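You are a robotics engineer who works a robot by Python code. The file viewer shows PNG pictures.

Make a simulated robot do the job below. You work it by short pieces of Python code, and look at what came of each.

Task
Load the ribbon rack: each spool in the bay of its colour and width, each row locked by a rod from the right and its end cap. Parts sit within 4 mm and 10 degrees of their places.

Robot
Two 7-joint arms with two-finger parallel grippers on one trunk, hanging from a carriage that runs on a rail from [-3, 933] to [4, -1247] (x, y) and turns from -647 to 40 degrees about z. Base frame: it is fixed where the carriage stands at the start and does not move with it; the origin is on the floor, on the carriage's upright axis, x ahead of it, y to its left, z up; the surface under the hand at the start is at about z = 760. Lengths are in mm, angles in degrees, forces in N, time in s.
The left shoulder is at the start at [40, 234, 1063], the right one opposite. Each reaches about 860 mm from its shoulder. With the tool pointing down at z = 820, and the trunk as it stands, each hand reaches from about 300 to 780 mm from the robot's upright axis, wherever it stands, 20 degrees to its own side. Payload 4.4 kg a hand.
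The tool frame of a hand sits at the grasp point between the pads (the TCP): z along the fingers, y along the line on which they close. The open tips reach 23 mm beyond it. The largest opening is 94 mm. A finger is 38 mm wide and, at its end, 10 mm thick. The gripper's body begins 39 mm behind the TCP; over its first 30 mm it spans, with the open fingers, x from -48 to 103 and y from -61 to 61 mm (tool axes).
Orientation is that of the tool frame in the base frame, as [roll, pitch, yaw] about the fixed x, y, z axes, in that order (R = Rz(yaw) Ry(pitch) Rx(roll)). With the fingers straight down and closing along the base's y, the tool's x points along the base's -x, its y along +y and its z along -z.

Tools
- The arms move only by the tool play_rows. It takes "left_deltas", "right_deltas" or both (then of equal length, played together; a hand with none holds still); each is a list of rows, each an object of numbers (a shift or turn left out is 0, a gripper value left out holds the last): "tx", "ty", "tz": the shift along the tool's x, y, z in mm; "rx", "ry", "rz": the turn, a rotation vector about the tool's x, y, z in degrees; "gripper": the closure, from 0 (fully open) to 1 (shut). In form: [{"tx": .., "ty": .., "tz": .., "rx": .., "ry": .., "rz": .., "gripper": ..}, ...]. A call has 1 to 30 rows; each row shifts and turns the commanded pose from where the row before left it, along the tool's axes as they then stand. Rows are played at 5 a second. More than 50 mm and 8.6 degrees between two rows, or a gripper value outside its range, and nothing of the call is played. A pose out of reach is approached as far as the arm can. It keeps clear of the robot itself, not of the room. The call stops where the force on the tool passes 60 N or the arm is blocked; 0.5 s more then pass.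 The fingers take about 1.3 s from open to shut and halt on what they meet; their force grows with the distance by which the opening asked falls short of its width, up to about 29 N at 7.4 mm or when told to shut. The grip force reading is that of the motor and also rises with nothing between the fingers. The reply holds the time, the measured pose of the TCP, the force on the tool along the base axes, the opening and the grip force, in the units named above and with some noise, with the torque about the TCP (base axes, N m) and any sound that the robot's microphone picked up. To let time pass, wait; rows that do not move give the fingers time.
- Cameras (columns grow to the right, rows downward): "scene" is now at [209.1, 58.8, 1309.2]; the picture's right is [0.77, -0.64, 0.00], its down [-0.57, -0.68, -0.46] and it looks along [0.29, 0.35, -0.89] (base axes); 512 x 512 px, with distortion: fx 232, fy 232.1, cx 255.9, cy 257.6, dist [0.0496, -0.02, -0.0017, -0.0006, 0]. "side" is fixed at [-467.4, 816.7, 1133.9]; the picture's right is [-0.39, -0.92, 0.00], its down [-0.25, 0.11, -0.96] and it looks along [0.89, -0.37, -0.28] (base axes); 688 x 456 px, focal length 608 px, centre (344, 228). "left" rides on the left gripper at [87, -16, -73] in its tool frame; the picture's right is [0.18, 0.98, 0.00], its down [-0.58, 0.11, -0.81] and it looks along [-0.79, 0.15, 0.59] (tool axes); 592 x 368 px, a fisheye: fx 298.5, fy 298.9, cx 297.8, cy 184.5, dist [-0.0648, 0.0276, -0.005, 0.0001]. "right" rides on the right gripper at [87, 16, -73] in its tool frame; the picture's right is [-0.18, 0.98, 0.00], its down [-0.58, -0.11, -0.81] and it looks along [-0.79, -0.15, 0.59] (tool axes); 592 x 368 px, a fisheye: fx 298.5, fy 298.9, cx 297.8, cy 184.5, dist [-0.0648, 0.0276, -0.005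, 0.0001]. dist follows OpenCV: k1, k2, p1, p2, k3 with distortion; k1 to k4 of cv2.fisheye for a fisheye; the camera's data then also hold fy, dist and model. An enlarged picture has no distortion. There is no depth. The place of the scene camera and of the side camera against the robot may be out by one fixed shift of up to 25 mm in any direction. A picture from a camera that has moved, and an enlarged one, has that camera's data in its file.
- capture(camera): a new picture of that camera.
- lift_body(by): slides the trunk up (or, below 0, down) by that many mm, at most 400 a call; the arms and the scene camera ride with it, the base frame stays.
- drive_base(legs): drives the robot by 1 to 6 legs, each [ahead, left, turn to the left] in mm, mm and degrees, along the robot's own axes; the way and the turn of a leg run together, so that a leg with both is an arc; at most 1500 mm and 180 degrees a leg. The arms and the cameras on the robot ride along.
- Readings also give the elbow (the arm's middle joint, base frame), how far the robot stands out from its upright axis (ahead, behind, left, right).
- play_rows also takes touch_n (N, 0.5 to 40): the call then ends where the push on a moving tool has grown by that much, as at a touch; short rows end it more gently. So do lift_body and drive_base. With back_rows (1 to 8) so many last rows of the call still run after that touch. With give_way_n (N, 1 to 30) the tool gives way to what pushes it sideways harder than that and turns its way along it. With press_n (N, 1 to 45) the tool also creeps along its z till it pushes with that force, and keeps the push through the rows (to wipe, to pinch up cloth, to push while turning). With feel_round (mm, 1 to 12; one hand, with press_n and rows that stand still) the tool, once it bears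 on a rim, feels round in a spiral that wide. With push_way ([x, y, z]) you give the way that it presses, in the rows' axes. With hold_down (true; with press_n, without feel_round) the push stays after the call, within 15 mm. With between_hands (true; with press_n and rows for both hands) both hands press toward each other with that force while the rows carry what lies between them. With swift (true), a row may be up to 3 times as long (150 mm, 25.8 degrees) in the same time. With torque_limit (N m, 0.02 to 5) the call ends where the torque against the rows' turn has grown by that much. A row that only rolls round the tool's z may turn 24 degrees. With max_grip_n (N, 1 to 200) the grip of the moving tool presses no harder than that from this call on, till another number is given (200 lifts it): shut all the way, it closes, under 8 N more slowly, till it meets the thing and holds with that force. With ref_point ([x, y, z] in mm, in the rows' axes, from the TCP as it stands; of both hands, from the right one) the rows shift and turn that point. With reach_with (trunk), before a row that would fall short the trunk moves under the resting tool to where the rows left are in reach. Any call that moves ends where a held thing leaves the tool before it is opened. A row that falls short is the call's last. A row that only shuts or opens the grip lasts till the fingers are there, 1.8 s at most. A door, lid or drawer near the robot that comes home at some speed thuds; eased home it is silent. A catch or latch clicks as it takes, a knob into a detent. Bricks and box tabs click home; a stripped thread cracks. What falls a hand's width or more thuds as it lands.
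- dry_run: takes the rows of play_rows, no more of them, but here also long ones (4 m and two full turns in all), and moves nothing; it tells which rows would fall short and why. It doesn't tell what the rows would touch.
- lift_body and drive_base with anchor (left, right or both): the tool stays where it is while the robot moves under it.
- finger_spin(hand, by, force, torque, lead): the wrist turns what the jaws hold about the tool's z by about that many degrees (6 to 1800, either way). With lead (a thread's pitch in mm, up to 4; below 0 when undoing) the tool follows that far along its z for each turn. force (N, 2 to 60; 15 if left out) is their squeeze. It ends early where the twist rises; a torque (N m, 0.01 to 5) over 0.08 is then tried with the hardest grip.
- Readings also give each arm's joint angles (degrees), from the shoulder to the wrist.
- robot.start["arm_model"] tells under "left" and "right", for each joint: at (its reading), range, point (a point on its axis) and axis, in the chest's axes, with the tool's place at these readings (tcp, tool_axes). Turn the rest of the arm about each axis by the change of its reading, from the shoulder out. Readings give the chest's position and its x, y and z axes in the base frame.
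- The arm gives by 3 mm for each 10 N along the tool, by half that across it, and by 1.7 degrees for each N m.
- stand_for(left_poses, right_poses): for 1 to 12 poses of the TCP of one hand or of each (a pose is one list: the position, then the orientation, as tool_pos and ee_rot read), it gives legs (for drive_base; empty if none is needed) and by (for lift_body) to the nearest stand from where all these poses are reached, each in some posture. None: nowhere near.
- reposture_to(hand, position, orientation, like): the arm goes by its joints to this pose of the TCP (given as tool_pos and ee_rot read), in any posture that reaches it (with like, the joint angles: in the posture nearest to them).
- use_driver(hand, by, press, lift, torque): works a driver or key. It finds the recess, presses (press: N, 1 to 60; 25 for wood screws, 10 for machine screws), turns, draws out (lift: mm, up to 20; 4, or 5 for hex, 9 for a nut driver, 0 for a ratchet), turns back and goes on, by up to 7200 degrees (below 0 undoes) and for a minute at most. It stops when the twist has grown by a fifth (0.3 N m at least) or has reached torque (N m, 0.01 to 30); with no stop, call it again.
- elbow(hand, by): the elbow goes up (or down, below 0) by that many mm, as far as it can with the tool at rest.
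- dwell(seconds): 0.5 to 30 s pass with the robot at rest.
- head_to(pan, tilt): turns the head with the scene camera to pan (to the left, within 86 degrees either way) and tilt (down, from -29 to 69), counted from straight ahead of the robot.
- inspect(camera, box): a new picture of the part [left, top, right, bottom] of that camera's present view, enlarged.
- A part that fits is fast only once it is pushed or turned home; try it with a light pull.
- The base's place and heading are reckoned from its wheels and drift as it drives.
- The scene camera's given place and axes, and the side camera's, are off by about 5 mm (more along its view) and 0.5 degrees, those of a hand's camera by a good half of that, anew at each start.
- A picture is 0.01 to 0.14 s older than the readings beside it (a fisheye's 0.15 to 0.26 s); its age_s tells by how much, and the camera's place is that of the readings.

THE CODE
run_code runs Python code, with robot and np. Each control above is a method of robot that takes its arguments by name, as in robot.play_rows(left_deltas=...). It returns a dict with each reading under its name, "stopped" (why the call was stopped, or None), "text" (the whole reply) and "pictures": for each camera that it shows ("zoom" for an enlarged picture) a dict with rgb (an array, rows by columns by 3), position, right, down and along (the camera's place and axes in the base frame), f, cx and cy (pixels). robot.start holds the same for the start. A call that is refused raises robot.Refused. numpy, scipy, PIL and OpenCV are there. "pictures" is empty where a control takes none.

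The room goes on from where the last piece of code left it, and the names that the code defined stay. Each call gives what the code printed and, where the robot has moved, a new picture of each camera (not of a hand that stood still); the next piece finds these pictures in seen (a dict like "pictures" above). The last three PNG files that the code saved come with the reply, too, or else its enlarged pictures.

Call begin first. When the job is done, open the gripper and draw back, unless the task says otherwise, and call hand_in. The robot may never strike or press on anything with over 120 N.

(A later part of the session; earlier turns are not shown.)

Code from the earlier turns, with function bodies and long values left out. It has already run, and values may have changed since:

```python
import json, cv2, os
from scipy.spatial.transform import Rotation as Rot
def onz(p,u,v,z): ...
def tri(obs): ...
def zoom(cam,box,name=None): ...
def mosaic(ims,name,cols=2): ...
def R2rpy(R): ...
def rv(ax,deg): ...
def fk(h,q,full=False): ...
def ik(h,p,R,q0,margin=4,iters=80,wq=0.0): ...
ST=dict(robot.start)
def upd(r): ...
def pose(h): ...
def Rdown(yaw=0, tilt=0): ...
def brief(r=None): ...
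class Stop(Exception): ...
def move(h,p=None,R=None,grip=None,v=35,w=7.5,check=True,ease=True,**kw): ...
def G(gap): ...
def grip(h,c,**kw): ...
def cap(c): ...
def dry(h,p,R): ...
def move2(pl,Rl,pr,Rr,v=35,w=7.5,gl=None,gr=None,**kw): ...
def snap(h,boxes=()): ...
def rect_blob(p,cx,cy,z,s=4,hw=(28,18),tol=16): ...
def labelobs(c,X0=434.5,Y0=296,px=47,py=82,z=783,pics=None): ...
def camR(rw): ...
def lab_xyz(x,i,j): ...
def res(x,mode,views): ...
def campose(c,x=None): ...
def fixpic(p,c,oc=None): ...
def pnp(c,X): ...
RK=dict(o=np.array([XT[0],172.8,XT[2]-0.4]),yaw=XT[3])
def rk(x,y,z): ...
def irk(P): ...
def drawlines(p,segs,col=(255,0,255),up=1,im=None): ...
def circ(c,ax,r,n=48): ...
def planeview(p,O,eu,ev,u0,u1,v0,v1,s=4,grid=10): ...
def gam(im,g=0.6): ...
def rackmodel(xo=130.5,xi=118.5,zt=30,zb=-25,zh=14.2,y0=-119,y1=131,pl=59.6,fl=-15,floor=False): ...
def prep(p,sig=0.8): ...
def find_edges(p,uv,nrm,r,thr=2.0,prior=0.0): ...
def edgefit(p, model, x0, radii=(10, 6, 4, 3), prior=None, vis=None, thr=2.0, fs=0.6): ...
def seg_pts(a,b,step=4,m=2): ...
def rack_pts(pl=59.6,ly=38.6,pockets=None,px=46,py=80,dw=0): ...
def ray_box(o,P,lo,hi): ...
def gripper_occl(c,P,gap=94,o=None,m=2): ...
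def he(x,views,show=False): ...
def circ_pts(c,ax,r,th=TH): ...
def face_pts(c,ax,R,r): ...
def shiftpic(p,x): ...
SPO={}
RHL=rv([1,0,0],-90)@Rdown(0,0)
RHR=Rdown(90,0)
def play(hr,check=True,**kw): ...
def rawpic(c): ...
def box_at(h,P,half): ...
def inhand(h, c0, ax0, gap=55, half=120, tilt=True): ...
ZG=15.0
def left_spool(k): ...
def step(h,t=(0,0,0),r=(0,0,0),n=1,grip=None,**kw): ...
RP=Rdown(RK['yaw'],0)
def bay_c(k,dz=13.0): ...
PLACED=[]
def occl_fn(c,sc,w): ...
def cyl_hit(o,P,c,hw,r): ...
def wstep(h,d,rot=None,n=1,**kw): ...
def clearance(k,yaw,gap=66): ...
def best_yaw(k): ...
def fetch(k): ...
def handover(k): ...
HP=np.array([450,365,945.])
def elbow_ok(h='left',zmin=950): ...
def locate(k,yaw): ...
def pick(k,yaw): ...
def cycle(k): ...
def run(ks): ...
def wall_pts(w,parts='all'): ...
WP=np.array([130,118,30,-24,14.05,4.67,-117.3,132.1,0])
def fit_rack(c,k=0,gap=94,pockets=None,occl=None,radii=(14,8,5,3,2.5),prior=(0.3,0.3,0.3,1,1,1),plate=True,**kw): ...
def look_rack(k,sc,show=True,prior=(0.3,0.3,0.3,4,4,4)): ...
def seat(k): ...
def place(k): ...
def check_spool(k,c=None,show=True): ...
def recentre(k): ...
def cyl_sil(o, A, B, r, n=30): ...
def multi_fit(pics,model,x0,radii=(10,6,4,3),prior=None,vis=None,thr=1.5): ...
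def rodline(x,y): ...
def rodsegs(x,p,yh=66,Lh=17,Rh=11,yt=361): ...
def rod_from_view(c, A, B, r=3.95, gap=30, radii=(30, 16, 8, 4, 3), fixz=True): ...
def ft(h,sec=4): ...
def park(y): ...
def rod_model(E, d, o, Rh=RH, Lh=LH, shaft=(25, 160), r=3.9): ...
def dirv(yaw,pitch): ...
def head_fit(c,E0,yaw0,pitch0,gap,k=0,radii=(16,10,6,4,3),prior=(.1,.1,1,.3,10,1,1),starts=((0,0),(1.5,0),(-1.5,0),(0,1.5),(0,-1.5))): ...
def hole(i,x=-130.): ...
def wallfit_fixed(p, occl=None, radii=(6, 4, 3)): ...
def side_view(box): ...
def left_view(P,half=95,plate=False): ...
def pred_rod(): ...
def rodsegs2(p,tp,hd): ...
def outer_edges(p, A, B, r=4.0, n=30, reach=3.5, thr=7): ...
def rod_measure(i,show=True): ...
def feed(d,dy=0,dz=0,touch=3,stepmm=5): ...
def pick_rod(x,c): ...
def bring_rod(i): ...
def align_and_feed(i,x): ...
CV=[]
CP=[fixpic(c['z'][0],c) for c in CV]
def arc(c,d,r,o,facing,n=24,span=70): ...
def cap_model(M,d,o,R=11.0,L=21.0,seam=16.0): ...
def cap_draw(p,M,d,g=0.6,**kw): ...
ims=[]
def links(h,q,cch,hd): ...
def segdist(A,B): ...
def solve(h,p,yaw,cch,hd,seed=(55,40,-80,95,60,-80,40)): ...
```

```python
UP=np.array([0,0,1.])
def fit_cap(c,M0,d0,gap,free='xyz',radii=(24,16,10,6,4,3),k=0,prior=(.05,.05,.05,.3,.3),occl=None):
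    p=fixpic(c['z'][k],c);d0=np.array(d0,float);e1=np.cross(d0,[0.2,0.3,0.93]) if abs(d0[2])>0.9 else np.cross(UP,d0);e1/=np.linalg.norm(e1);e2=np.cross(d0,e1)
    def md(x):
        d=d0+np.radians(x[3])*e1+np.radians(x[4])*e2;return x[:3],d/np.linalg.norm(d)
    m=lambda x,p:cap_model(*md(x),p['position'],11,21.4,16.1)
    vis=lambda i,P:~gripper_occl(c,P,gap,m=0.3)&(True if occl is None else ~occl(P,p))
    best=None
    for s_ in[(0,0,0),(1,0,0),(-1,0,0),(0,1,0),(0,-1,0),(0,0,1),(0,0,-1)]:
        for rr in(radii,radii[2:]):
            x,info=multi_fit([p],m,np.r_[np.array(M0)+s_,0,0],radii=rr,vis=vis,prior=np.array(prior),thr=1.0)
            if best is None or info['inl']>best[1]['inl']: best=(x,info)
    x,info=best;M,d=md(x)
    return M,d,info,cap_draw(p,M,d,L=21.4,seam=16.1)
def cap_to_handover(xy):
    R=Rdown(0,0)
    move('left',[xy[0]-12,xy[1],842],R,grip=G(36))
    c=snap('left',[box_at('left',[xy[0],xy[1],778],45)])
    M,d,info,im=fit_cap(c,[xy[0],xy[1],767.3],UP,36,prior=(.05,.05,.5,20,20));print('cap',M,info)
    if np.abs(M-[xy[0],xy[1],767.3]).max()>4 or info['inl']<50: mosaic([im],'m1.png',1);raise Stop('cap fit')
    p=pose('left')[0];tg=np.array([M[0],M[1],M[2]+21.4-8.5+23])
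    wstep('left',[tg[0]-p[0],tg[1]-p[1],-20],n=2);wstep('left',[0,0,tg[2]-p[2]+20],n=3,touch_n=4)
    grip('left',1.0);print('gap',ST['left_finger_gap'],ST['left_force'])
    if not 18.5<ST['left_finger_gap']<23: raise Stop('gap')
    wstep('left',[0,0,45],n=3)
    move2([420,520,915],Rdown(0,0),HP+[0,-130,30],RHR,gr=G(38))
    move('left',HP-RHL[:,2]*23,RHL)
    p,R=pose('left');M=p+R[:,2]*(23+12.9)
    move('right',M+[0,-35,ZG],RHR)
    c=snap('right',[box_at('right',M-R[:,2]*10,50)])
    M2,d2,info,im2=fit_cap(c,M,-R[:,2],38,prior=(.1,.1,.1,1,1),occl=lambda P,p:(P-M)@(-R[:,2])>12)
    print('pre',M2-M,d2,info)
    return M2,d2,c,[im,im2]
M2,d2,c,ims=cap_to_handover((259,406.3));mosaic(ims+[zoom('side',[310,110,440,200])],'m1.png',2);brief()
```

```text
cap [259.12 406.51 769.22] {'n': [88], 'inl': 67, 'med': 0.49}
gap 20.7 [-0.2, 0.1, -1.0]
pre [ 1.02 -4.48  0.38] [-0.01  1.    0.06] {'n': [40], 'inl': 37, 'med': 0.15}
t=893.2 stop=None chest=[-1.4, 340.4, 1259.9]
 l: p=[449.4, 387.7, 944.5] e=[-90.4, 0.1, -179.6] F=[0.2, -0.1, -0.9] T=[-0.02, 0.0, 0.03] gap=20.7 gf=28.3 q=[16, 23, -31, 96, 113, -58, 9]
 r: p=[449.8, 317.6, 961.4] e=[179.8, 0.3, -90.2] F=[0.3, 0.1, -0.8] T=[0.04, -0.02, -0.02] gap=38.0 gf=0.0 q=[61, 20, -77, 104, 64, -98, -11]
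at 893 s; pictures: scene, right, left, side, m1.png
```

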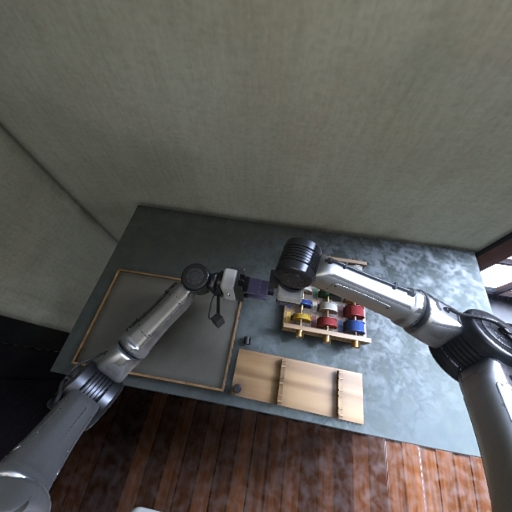

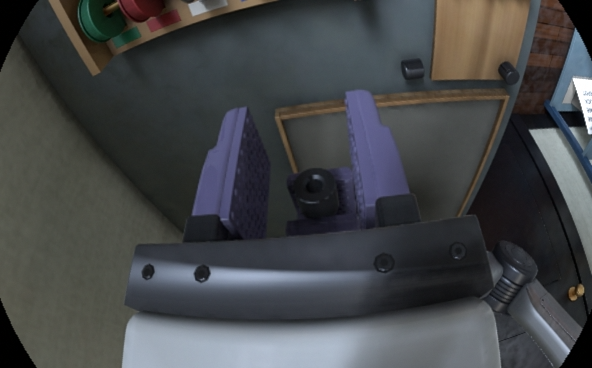

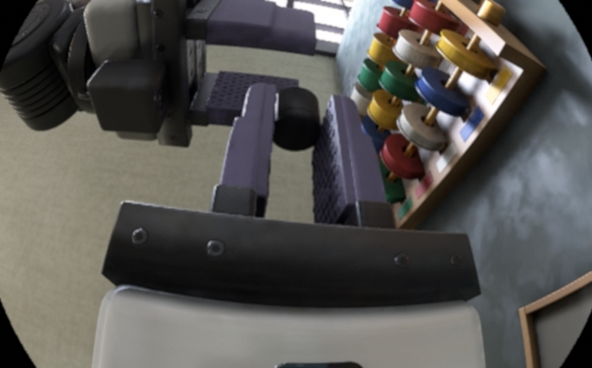

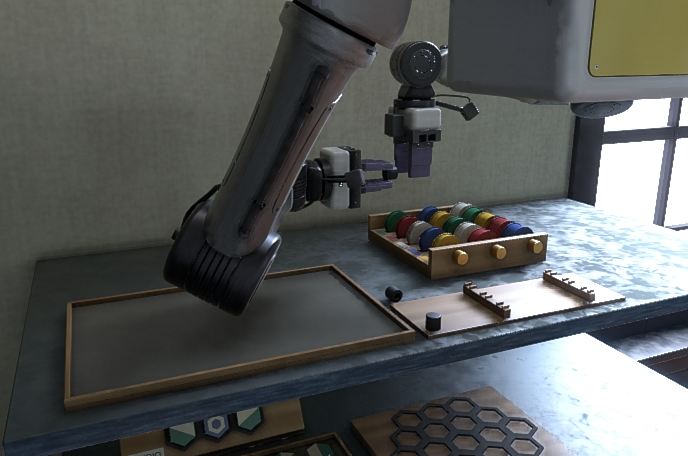

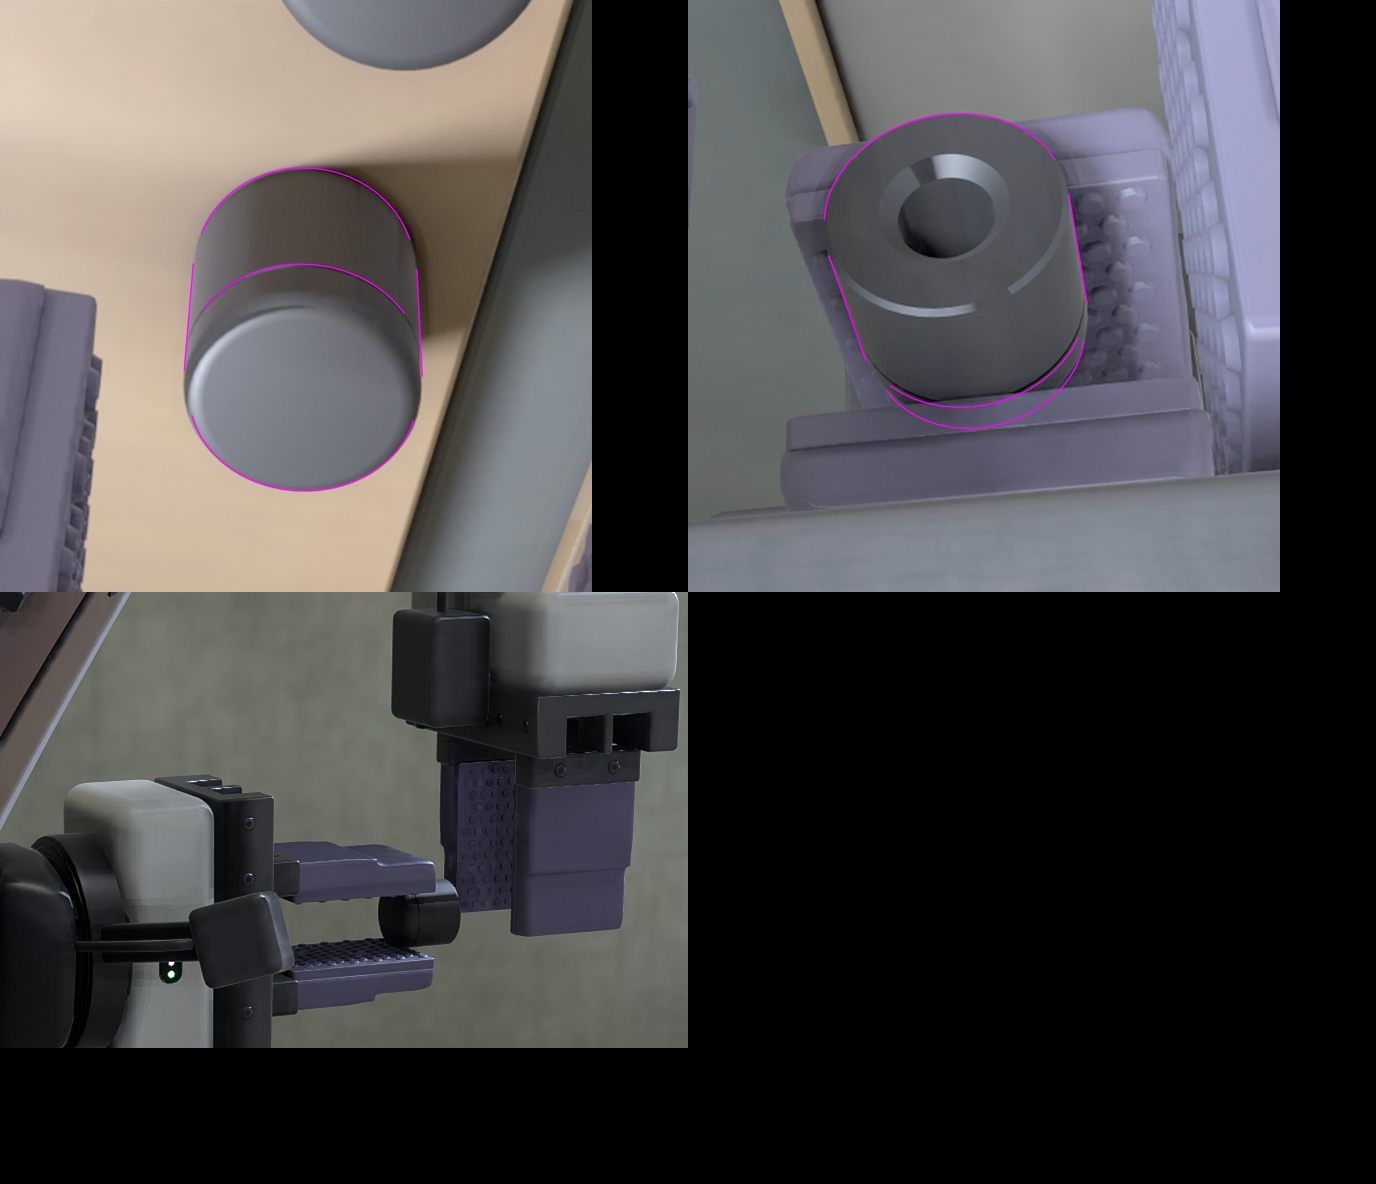

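```python
def take_cap(M2,c):
    t=c['R'].T@(M2-c['p']);print('mouth in tool',t,ST['left_elbow'])
    step('right',(t[0]+7.0,t[1],t[2]-ZG),n=5,touch_n=3)
    s_=zoom('side',[350,140,440,200])
    grip('right',1.0);print('gap',ST['right_finger_gap'],ST['right_force'],ST['left_force'])
    if not 19<ST['right_finger_gap']<23: mosaic([s_],'m1.png',1);raise Stop('gap')
    grip('left',G(32));step('left',(0,0,-50),n=3)
    c=snap('right',[box_at('right',pose('right')[0]+pose('right')[1]@[-15,0,15],55)])
    M,d,info,im=fit_cap(c,c['p']+c['R']@[-7,0,15],-c['R'][:,0],22,prior=(.1,.3,.1,1,1))
    print('held',c['R'].T@(M-c['p']),c['R'].T@d,info)
    return [s_,im]
def lay_cap(x,y):
    move('right',[x,y,900],RP)
    move('right',[x,y,797],RP)
    r=wstep('right',[0,0,-14],n=7,touch_n=2.5,check=False);print(pose('right')[0],ST['right_force'])
    grip('right',G(34));step('right',(8,0,-45),n=3)
    c=snap('right',[box_at('right',[x+17,y,773],45)])
    M,d,info,im=fit_cap(c,[x+7,y,773],[1,0,0],34,prior=(.05,.05,.5,.3,10));print('laid',M,d,info)
    return M,d,im
ims=take_cap(M2,c);elbow_ok()
M,d,im=lay_cap(450,-60);CAPS=[(M,d)];mosaic(ims+[im],'m1.png',2);brief()
```

```text
mouth in tool [-31.43  -0.72  17.17] [162.6, 706.6, 933.5]
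gap 20.6 [-0.4, 0.2, 0.5] [-1.1, 0.1, 0.2]
held [-8.79 -0.23 14.71] [-1.   -0.01 -0.04] {'n': [47], 'inl': 40, 'med': 0.22}
 elbow raised [178.4, 779.0, 975.3]
   >> stopped in row 7 (right hand): the force on the tool changed by as much as was asked; the commanded pose now lies on the row's line, as far along as the tool got
[450.9 -60.  785.3] [0.4, 0.2, -0.6]
laid [458.57 -59.57 770.32] [1.   0.01 0.  ] {'n': [82], 'inl': 62, 'med': 0.55}
t=908.2 stop=None chest=[-2.4, 340.2, 1260.5]
 l: p=[449.3, 436.7, 944.1] e=[-90.3, 0.1, -179.8] F=[0.8, 0.0, -0.1] T=[-0.01, -0.01, 0.03] gap=31.9 gf=0.1 q=[21, 36, -42, 96, 131, -53, -1]
 r: p=[442.4, -59.7, 829.6] e=[179.9, -0.2, 179.9] F=[-0.7, 0.4, 0.3] T=[0.0, 0.0, 0.01] gap=34.3 gf=0.0 q=[35, 60, -60, 97, 63, -74, 34]
at 908 s; pictures: scene, right, left, side, m1.png
```

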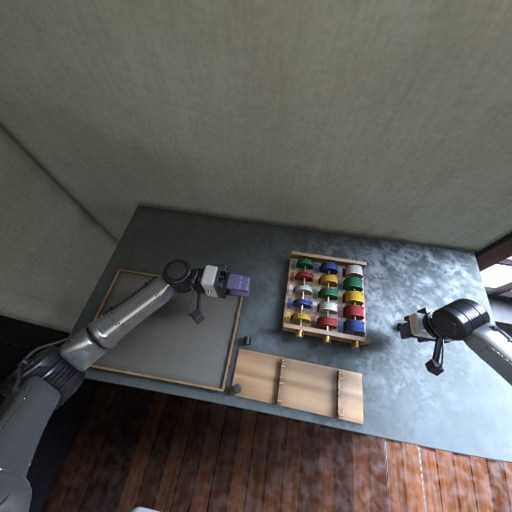

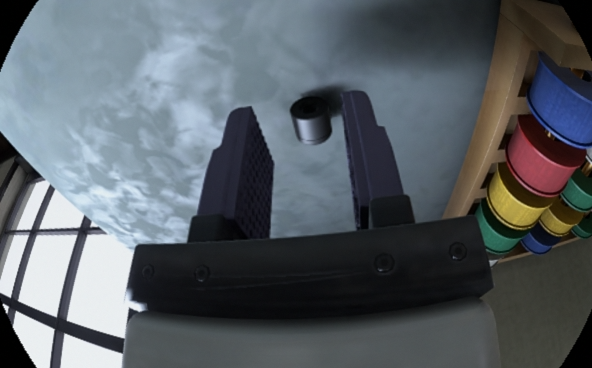

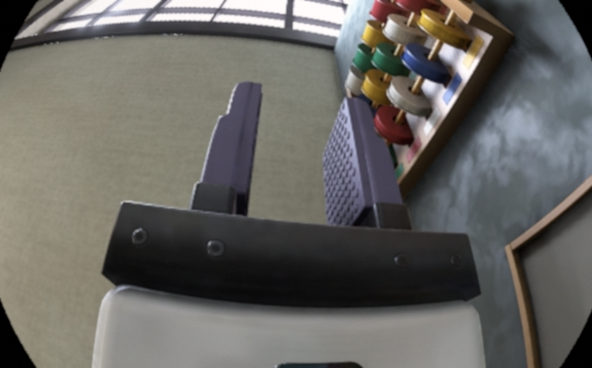

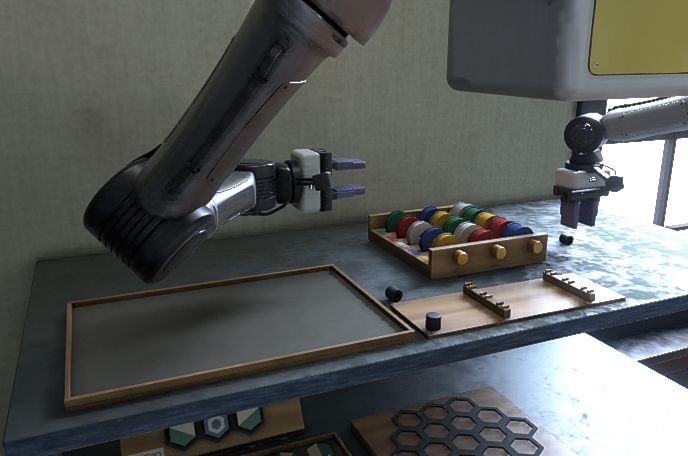

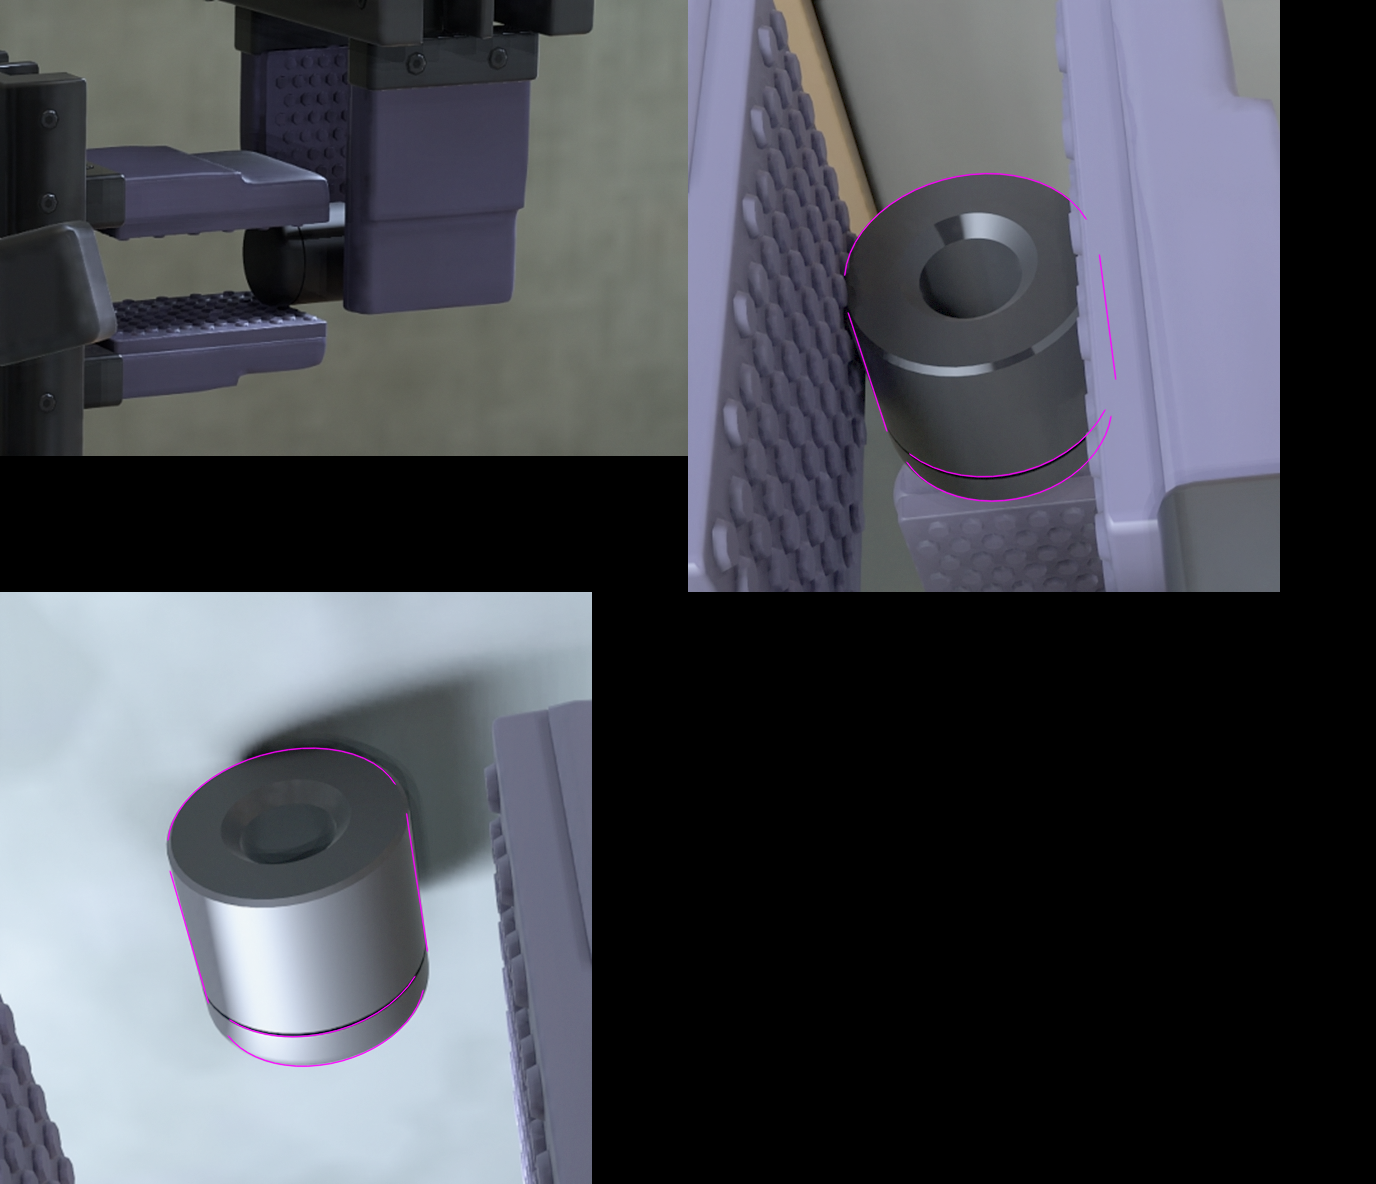

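```python
move('left',[420,540,925],Rdown(0,0))
wstep('right',[0,0,60],n=2)
M2,d2,c,ims=cap_to_handover((217,406.8));elbow_ok(zmin=930)
if np.abs(c['R'].T@(M2-c['p'])-[-33,0,15]).max()>6: mosaic(ims,'m1.png',2);raise Stop('odd')
if ST['left_elbow'][2]>950:
    c=snap('right',[box_at('right',M2+[0,10,0],50)]);M2,d2,info,im2=fit_cap(c,M2,d2,38,prior=(.1,.1,.1,1,1),occl=lambda P,p:(P-M2)@d2>12);print(M2,info)
ims+=take_cap(M2,c);elbow_ok()
M,d,im=lay_cap(450,-130);CAPS.append((M,d));mosaic([cv2.resize(i['rgb'] if isinstance(i,dict) else i,None,fx=0.7,fy=0.7) for i in ims+[im]],'m1.png',3);brief()
```

```text
cap [217.57 406.23 767.02] {'n': [88], 'inl': 71, 'med': 0.27}
gap 20.9 [-0.2, 0.5, 0.2]
pre [-1.81 -1.16  1.13] [-0.    1.    0.07] {'n': [33], 'inl': 28, 'med': 0.17}
[448.8  350.22 946.14] {'n': [33], 'inl': 29, 'med': 0.18}
mouth in tool [-31.59   1.26  14.09] [189.0, 743.1, 963.4]
gap 20.4 [0.1, -0.2, -0.3] [-0.3, 0.2, 0.0]
held [-8.29 -0.2  14.33] [-1.    0.   -0.02] {'n': [52], 'inl': 46, 'med': 0.16}
   >> stopped in row 7 (right hand): the force on the tool changed by as much as was asked; the commanded pose now lies on the row's line, as far along as the tool got
[ 452.5 -129.8  785.9] [0.0, -0.1, 0.5]
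laid [ 459.28 -129.78  770.44] [1.   0.   0.03] {'n': [88], 'inl': 68, 'med': 0.35}
t=941.9 stop=None chest=[-1.1, 340.4, 1260.8]
 l: p=[449.1, 437.5, 944.7] e=[-90.2, 0.1, 179.9] F=[0.2, -0.4, -1.1] T=[-0.01, 0.02, 0.0] gap=31.6 gf=0.0 q=[20, 35, -40, 96, 129, -55, 0]
 r: p=[442.8, -128.9, 830.8] e=[-179.7, 0.1, -179.8] F=[-0.1, 0.5, 1.1] T=[0.01, -0.03, 0.01] gap=34.3 gf=0.1 q=[33, 64, -57, 90, 67, -71, 23]
at 942 s; pictures: scene, right, side, m1.png
```

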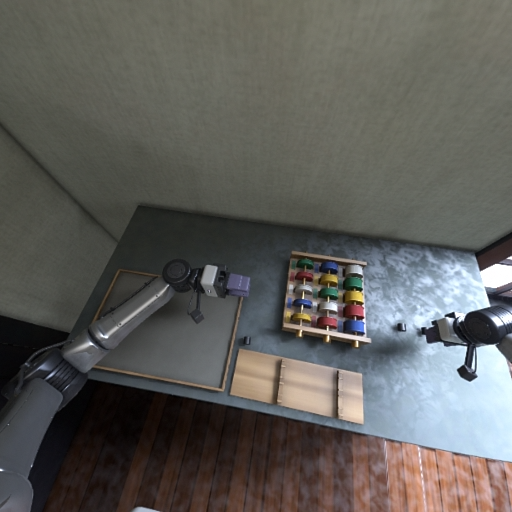

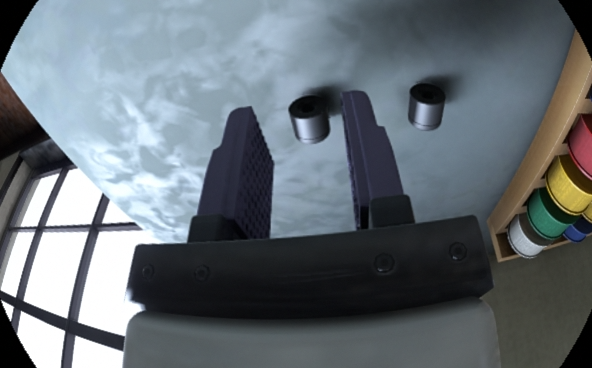

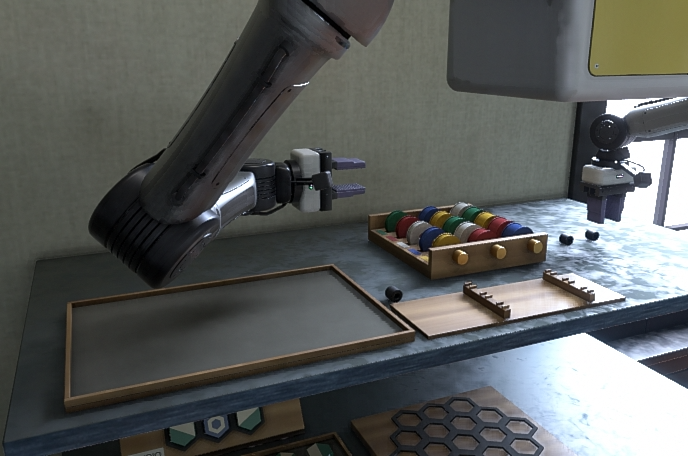

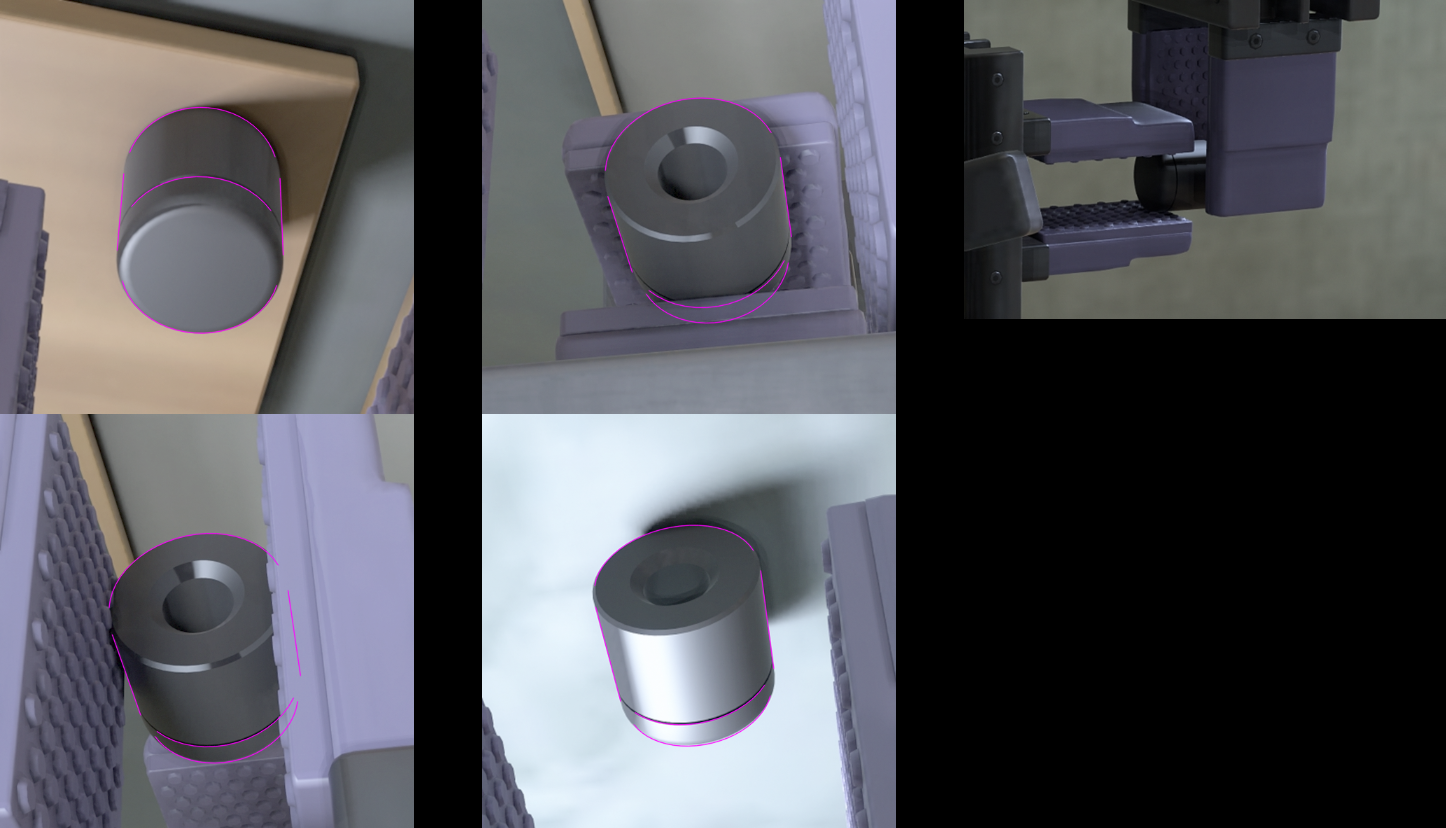

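```python
CAPT=np.array([20.5,0,15.0])
def pick_cap(M0,yaw0):
    R=Rdown(yaw0,0);d0=dirv(yaw0,0)
    move('right',np.array([M0[0],M0[1],832])-d0*4,R,grip=G(34))
    c=snap('right',[box_at('right',np.array(M0)+d0*10,45)])
    M,d,info,im=fit_cap(c,M0,d0,34,prior=(.05,.05,.5,.3,10));print('cap',M,d,info)
    if np.abs(M-M0).max()>6 or info['inl']<45: mosaic([im],'m1.png',1);raise Stop('cap fit')
    yaw=np.degrees(np.arctan2(d[1],d[0]));R=Rdown(yaw,0);p,R0=pose('right');tg=M-R@CAPT;tg[2]+=0.8
    wstep('right',[tg[0]-p[0],tg[1]-p[1],-20],rot=np.degrees(Rot.from_matrix(R@R0.T).as_rotvec()),n=2)
    wstep('right',[0,0,tg[2]-p[2]+20],n=4,touch_n=4)
    grip('right',1.0);print('gap',ST['right_finger_gap'],ST['right_force'],pose('right')[0])
    if not 19<ST['right_finger_gap']<23: raise Stop('gap')
    wstep('right',[0,0,30],n=3);wstep('right',[0,0,80],n=3)
    return [im,cap_in_hand()]
HELD={}
def cap_in_hand():
    p,R=pose('right');c=snap('right',[box_at('right',p+R@[10,0,15],62)])
    M,d,info,im=fit_cap(c,c['p']+c['R']@CAPT,-c['R'][:,0],22,prior=(.1,.3,.1,1,1))
    pp=fixpic(c['z'][0],c)
    HELD['M']=c['R'].T@(M-c['p']);HELD['d']=c['R'].T@d;HELD['c']=c;print('held',HELD['M'],HELD['d'],info)
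    return drawlines(pp,[circ(M,d,5.6)],im=im)
move('left',[400,600,950],Rdown(0,0))
wstep('right',[0,0,70],n=2)
move('right',[380,250,900],RP)
ims=pick_cap(np.array([335,403.3,772]),4.2);mosaic(ims,'m1.png',2);brief()
```

```text
cap [334.98 403.05 769.61] [1.   0.07 0.  ] {'n': [87], 'inl': 70, 'med': 0.49}
gap 20.4 [-0.1, 0.0, -0.7] [353.3 404.6 786.9]
held [19.33 -0.34 16.55] [-1.    0.   -0.04] {'n': [62], 'inl': 60, 'med': 0.29}
t=957.0 stop=None chest=[-1.6, 339.7, 1261.9]
 l: p=[402.4, 600.2, 951.0] e=[179.8, 0.3, -179.7] F=[-0.3, 0.2, -0.9] T=[0.03, -0.01, -0.02] gap=31.6 gf=0.1 q=[50, 57, -68, 123, 65, -90, 62]
 r: p=[354.6, 403.3, 897.4] e=[-179.8, 0.2, -175.9] F=[0.3, -0.4, 0.1] T=[0.0, -0.02, -0.04] gap=20.2 gf=28.9 q=[44, 7, -76, 104, 46, -105, 81]
at 957 s; pictures: scene, right, left, side, m1.png
```

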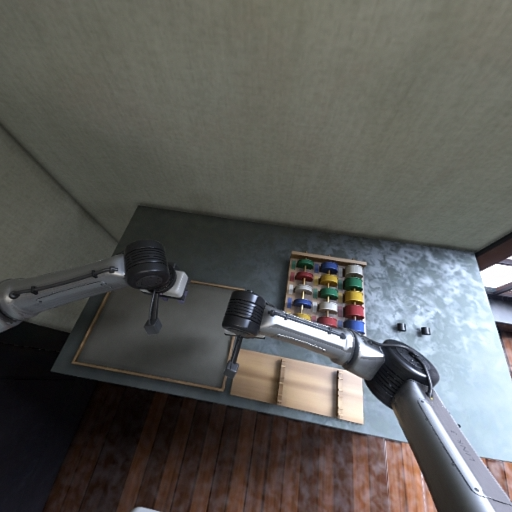

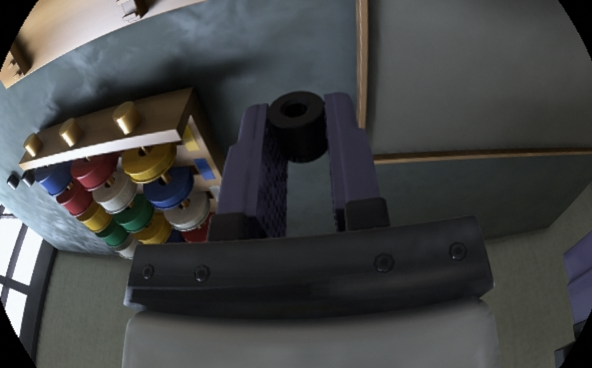

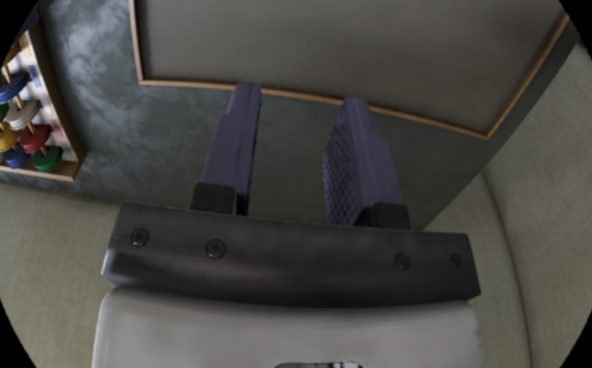

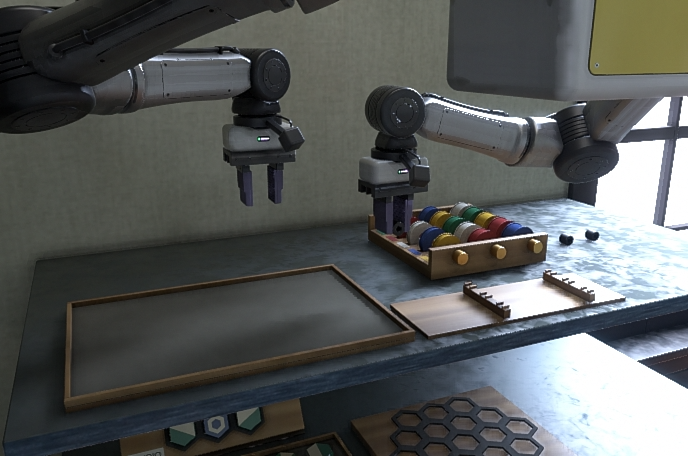

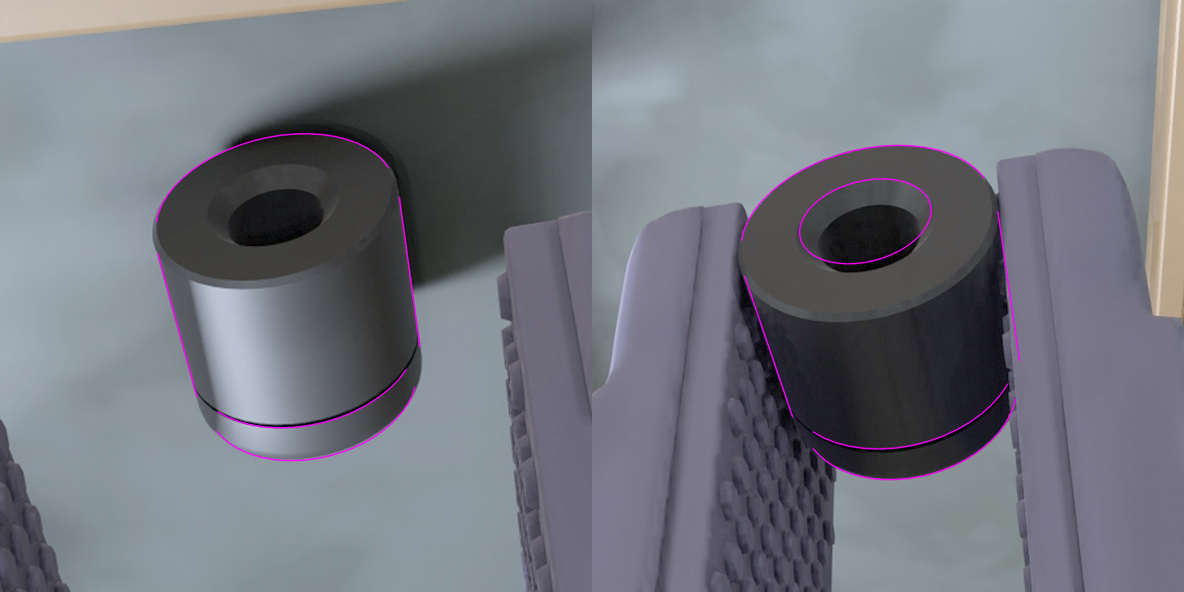

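```python
move2([400,600,1010],Rdown(-15,0),[430,230,990],Rdown(-25,0))
r=upd(robot.drive_base(legs=[[0,-190,0],[0,0,30]]));print(r['stopped'],r['robot x, y, heading'])
r=upd(robot.lift_body(by=-60))
upd(robot.head_to(pan=-25,tilt=58));brief()
```

```text
None [-2.0, 149.5, 28.9]
t=964.9 stop=None chest=[0.1, 151.9, 1200.9]
 l: p=[220.3, 576.0, 949.6] e=[-179.9, 0.0, -165.6] F=[-0.1, -0.1, -0.4] T=[-0.03, -0.02, -0.04] gap=31.6 gf=0.1 q=[56, 59, -66, 127, 73, -95, 49]
 r: p=[429.4, 268.5, 929.4] e=[179.7, 0.2, -175.2] F=[-0.1, -0.2, 0.2] T=[-0.01, -0.01, -0.03] gap=20.2 gf=28.7 q=[59, 33, -72, 116, 67, -101, 101]
at 965 s; pictures: scene, right, left, side
```

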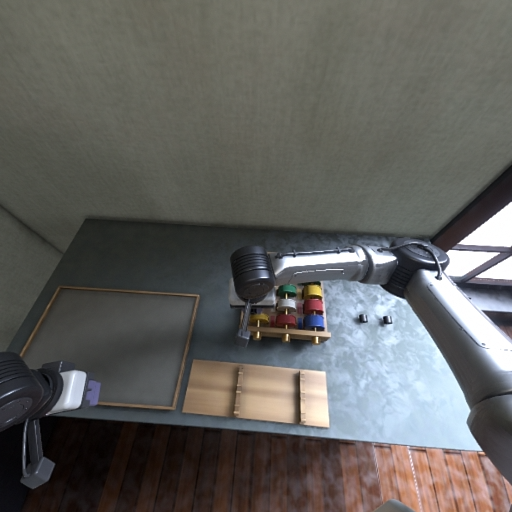

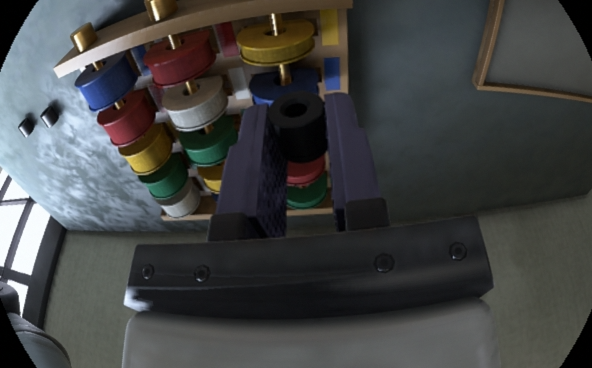

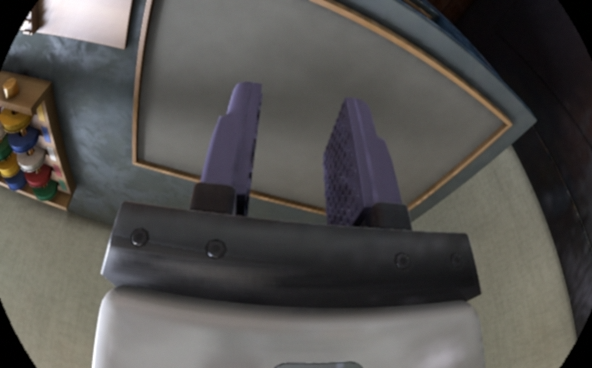

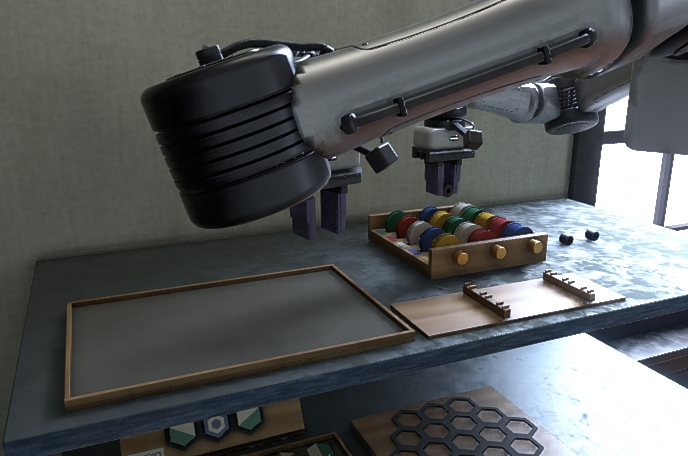

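```python
def far_pts():
    out=[]
    for a,b,n in[((130,-117.3,30),(130,132.1,30),70),((118,-117.3,30),(118,132.1,30),70),((118,-117.3,30),(130,-117.3,30),6),((118,132.1,30),(130,132.1,30),6),((118,132.1,30),(118,132.1,0),10),((118,-117.3,30),(118,-117.3,0),10),
                 ((-118,132.1,0),(118,132.1,0),50),((-118,-117.3,0),(118,-117.3,0),50)]:
        a=np.array(a,float);b=np.array(b,float);s_=np.linspace(0.03,0.97,n)[:,None];out.append((a+s_*(b-a),np.tile((b-a)/np.linalg.norm(b-a),(n,1))))
    return np.vstack([o[0] for o in out]),np.vstack([o[1] for o in out])
def fit_full(c,k=0,gap=21,radii=(12,8,5,3,2.5),prior=(0.2,0.2,0.3,15,15,3),held=True,x0=np.zeros(6),pic=None):
    p=fixpic(c['z'][k],c) if pic is None else pic;Pm,Tm=rack_pts(pockets=[]);o=irk(p['position'])
    Pf,Tf=far_pts();Pm=np.vstack([Pm,Pf]);Tm=np.vstack([Tm,Tf])
    v0=~(ray_box(o,Pm,[-131.5,-121,-25],[-116.5,133,31])|ray_box(o,Pm,[118.3,-117,-25],[129.7,131.8,29.7]))
    Pw,Tw,tag=wall_pts(WP);vw=np.isin(tag,['to','ti','te'])|((tag=='ve')&(o[0]<-140))
    Pm=np.vstack([Pm,Pw]);Tm=np.vstack([Tm,Tw]);v0=np.r_[v0,vw]
    for kk in PLACED: v0&=~cyl_hit(o,Pm,irk(bay_c(kk)),SPO[kk]['w']/2+1.5,30.5)
    R0=rv([0,0,1],RK['yaw']);piv=irk(onz(p,296,250,RK['o'][2]))
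    def model(x):
        R=Rot.from_rotvec(np.radians(x[3:6])).as_matrix()@R0
        return RK['o']+R0@piv+x[:3]+(Pm-piv)@R.T,Tm@R.T
    def vis(P,uv,x):
        v=v0&~gripper_occl(c,P,gap)
        if held: v&=~cyl_hit(c['R'].T@(p['position']-c['p']),(P-c['p'])@c['R'],np.array([9.5,0,15.5]),13,13)
        return v
    x,info=edgefit(p,model,x0,radii=radii,prior=np.array(prior),vis=vis)
    D=Rot.from_rotvec(np.radians(x[3:6])).as_matrix();pw=RK['o']+R0@piv
    o_,Rc=campose(c);c['oc']=(pw+D.T@(o_-pw-x[:3]),D.T@Rc)
    newo=pw+x[:3]+D@(RK['o']-pw)
    return x,info,newo
NV=[]
for p in[(400,172,900),(420,260,890),(420,90,890)]:
    move('right',p,RP);c=snap('right',[[150,0,450,240]]);NV.append(c)
    x,info,newo=fit_full(c,radii=(24,16,10,6,4,3),prior=(0.02,0.02,0.3,15,15,1));print(x,info,newo)
mosaic([drawlines(fixpic(c['z'][0],c,c['oc']),rackmodel()) for c in NV],'m1.png',3)
```

```text
[-1.53 -0.05  0.5  -0.03  0.14 -0.12] {'n': 214, 'inl': 211, 'med': 0.13} [523.02 172.19 787.21]
[ 0.6  -0.59 -1.21 -0.02  0.01 -0.02] {'n': 135, 'inl': 135, 'med': 0.18} [525.12 171.84 785.77]
[-4.49  4.28  3.83  1.55  4.58  0.85] {'n': 124, 'inl': 101, 'med': 0.28} [518.59 178.12 786.  ]
at 971 s; pictures: scene, right, side, m1.png
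```

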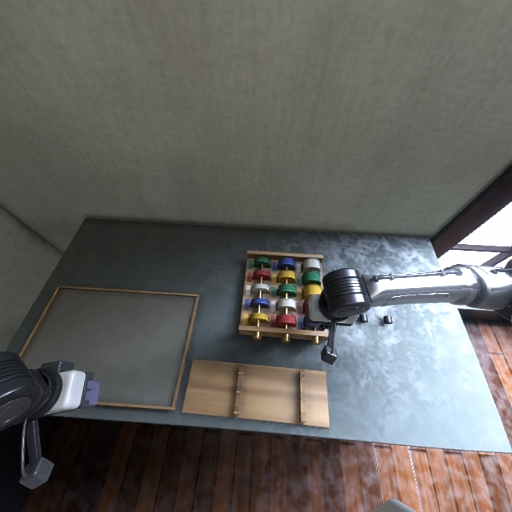

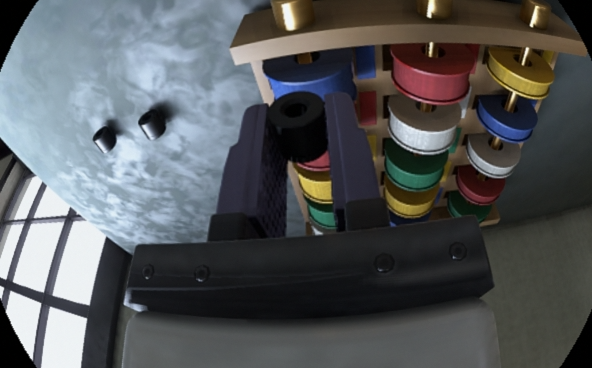

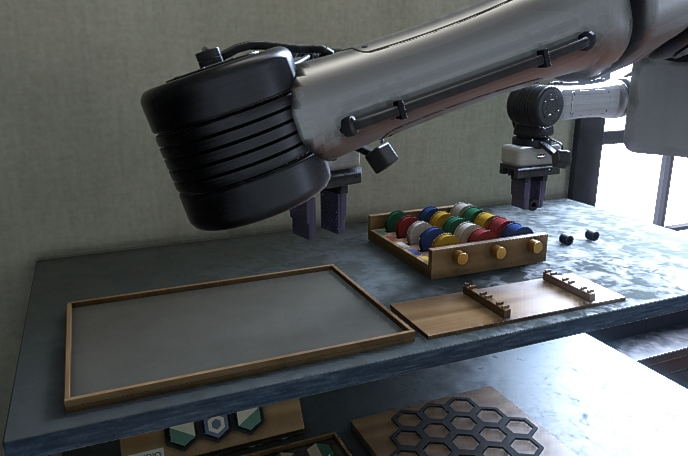

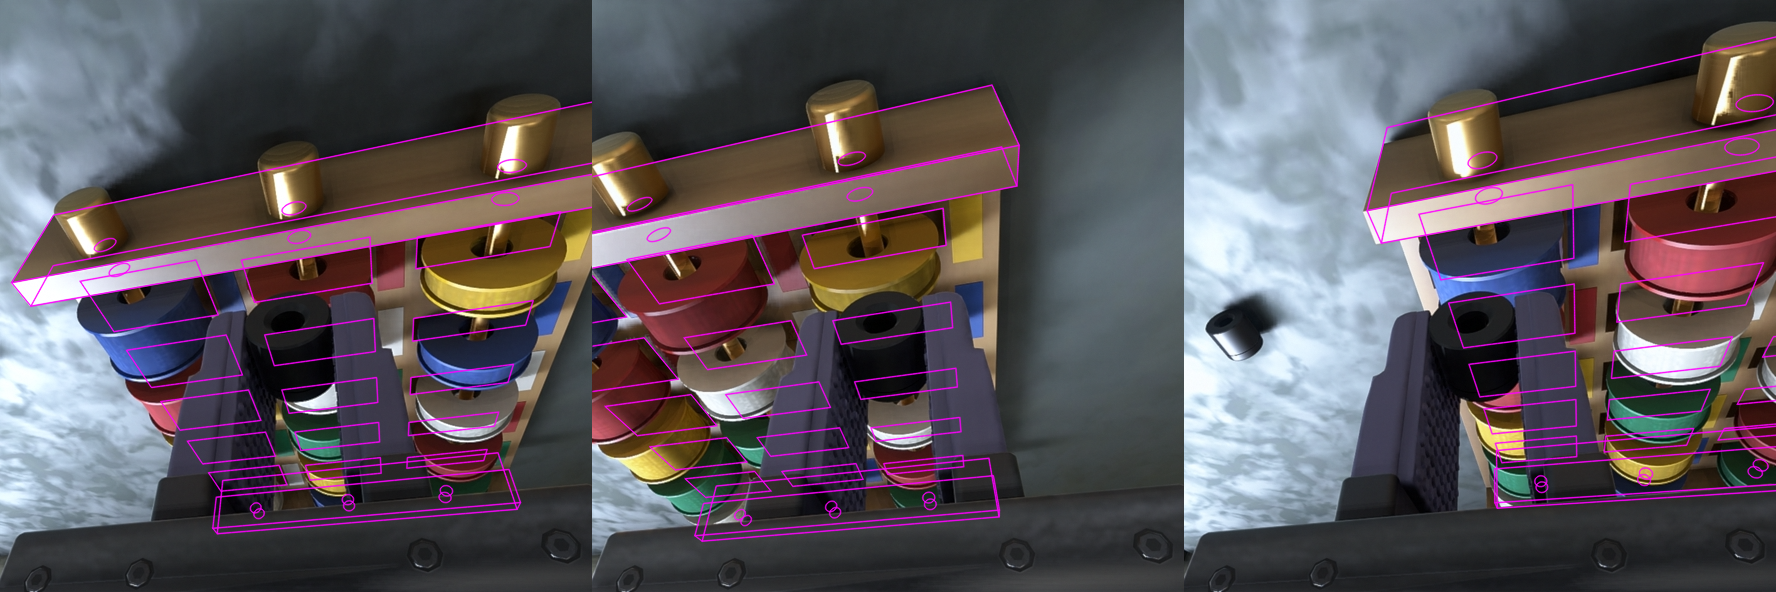

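```python
RK['o']=np.array([524.2,172.1,786.8]);RK['yaw']=-0.03;Rr=rv([0,0,1],RK['yaw']);RP=Rdown(RK['yaw'],0)
def tipP(i,x=146.): return rk(x,80*(1-i),13.4)
CM=np.array([20.0,-0.3,15.7])
def cap_look(i,show=True):
    c=snap('right',[[150,0,450,240],box_at('right',tipP(i,150),50)])
    x,info,newo=fit_full(c,radii=(12,8,5,3,2.5),prior=(0.3,0.3,0.3,20,20,15))
    o0,R0=campose(c);o1,R1=c['oc'];D=R1@R0.T;pt=o1+D@(c['p']-o0);Rt=D@c['R'];M=pt+Rt@CM
    e=Rr.T@(M-tipP(i));print(' mouth-tip',e,'fit',x,info,'rpy',R2rpy(Rt))
    segs=rackmodel()+[circ(tipP(i),Rr[:,0],2.2),circ(tipP(i,141),Rr[:,0],4),circ(M,Rt[:,0],5.7),circ(M,Rt[:,0],10.6)]
    ims=[drawlines(dict(p,rgb=gam(p['rgb'],0.65)),segs) for p in[fixpic(z,c,c['oc']) for z in c['z']]]
    return e,info,ims
tg=tipP(0,156)-RP@CM;print(tg)
print(dry('right',tg+[0,0,60],RP)['text'],dry('right',tg,RP)['text'])
move('right',[560,252,895],RP);move('right',tg+[0,0,55],RP)
e,info,ims=cap_look(0);mosaic(ims,'m1.png',2);brief()
```

```text
[700.24 252.31 815.9 ]
every row is in reach every row is in reach
 mouth-tip [10.77 -0.2  55.06] fit [ 0.71  0.52 -1.59 -0.    0.    0.01] {'n': 85, 'inl': 82, 'med': 0.13} rpy [179.9    0.1  179.99]
t=975.7 stop=None chest=[-0.9, 154.2, 1200.2]
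 l: p=[220.2, 576.1, 949.6] e=[-179.9, 0.0, -165.6] F=[-0.8, 0.3, 0.6] T=[0.02, -0.03, 0.01] gap=31.6 gf=0.1 q=[56, 59, -66, 127, 73, -95, 49]
 r: p=[701.7, 252.6, 869.4] e=[179.9, 0.1, -180.0] F=[-0.6, -0.2, -0.1] T=[0.01, -0.01, 0.03] gap=20.2 gf=29.3 q=[65, 27, -69, 58, 67, -86, 56]
at 976 s; pictures: scene, right, side, m1.png
```

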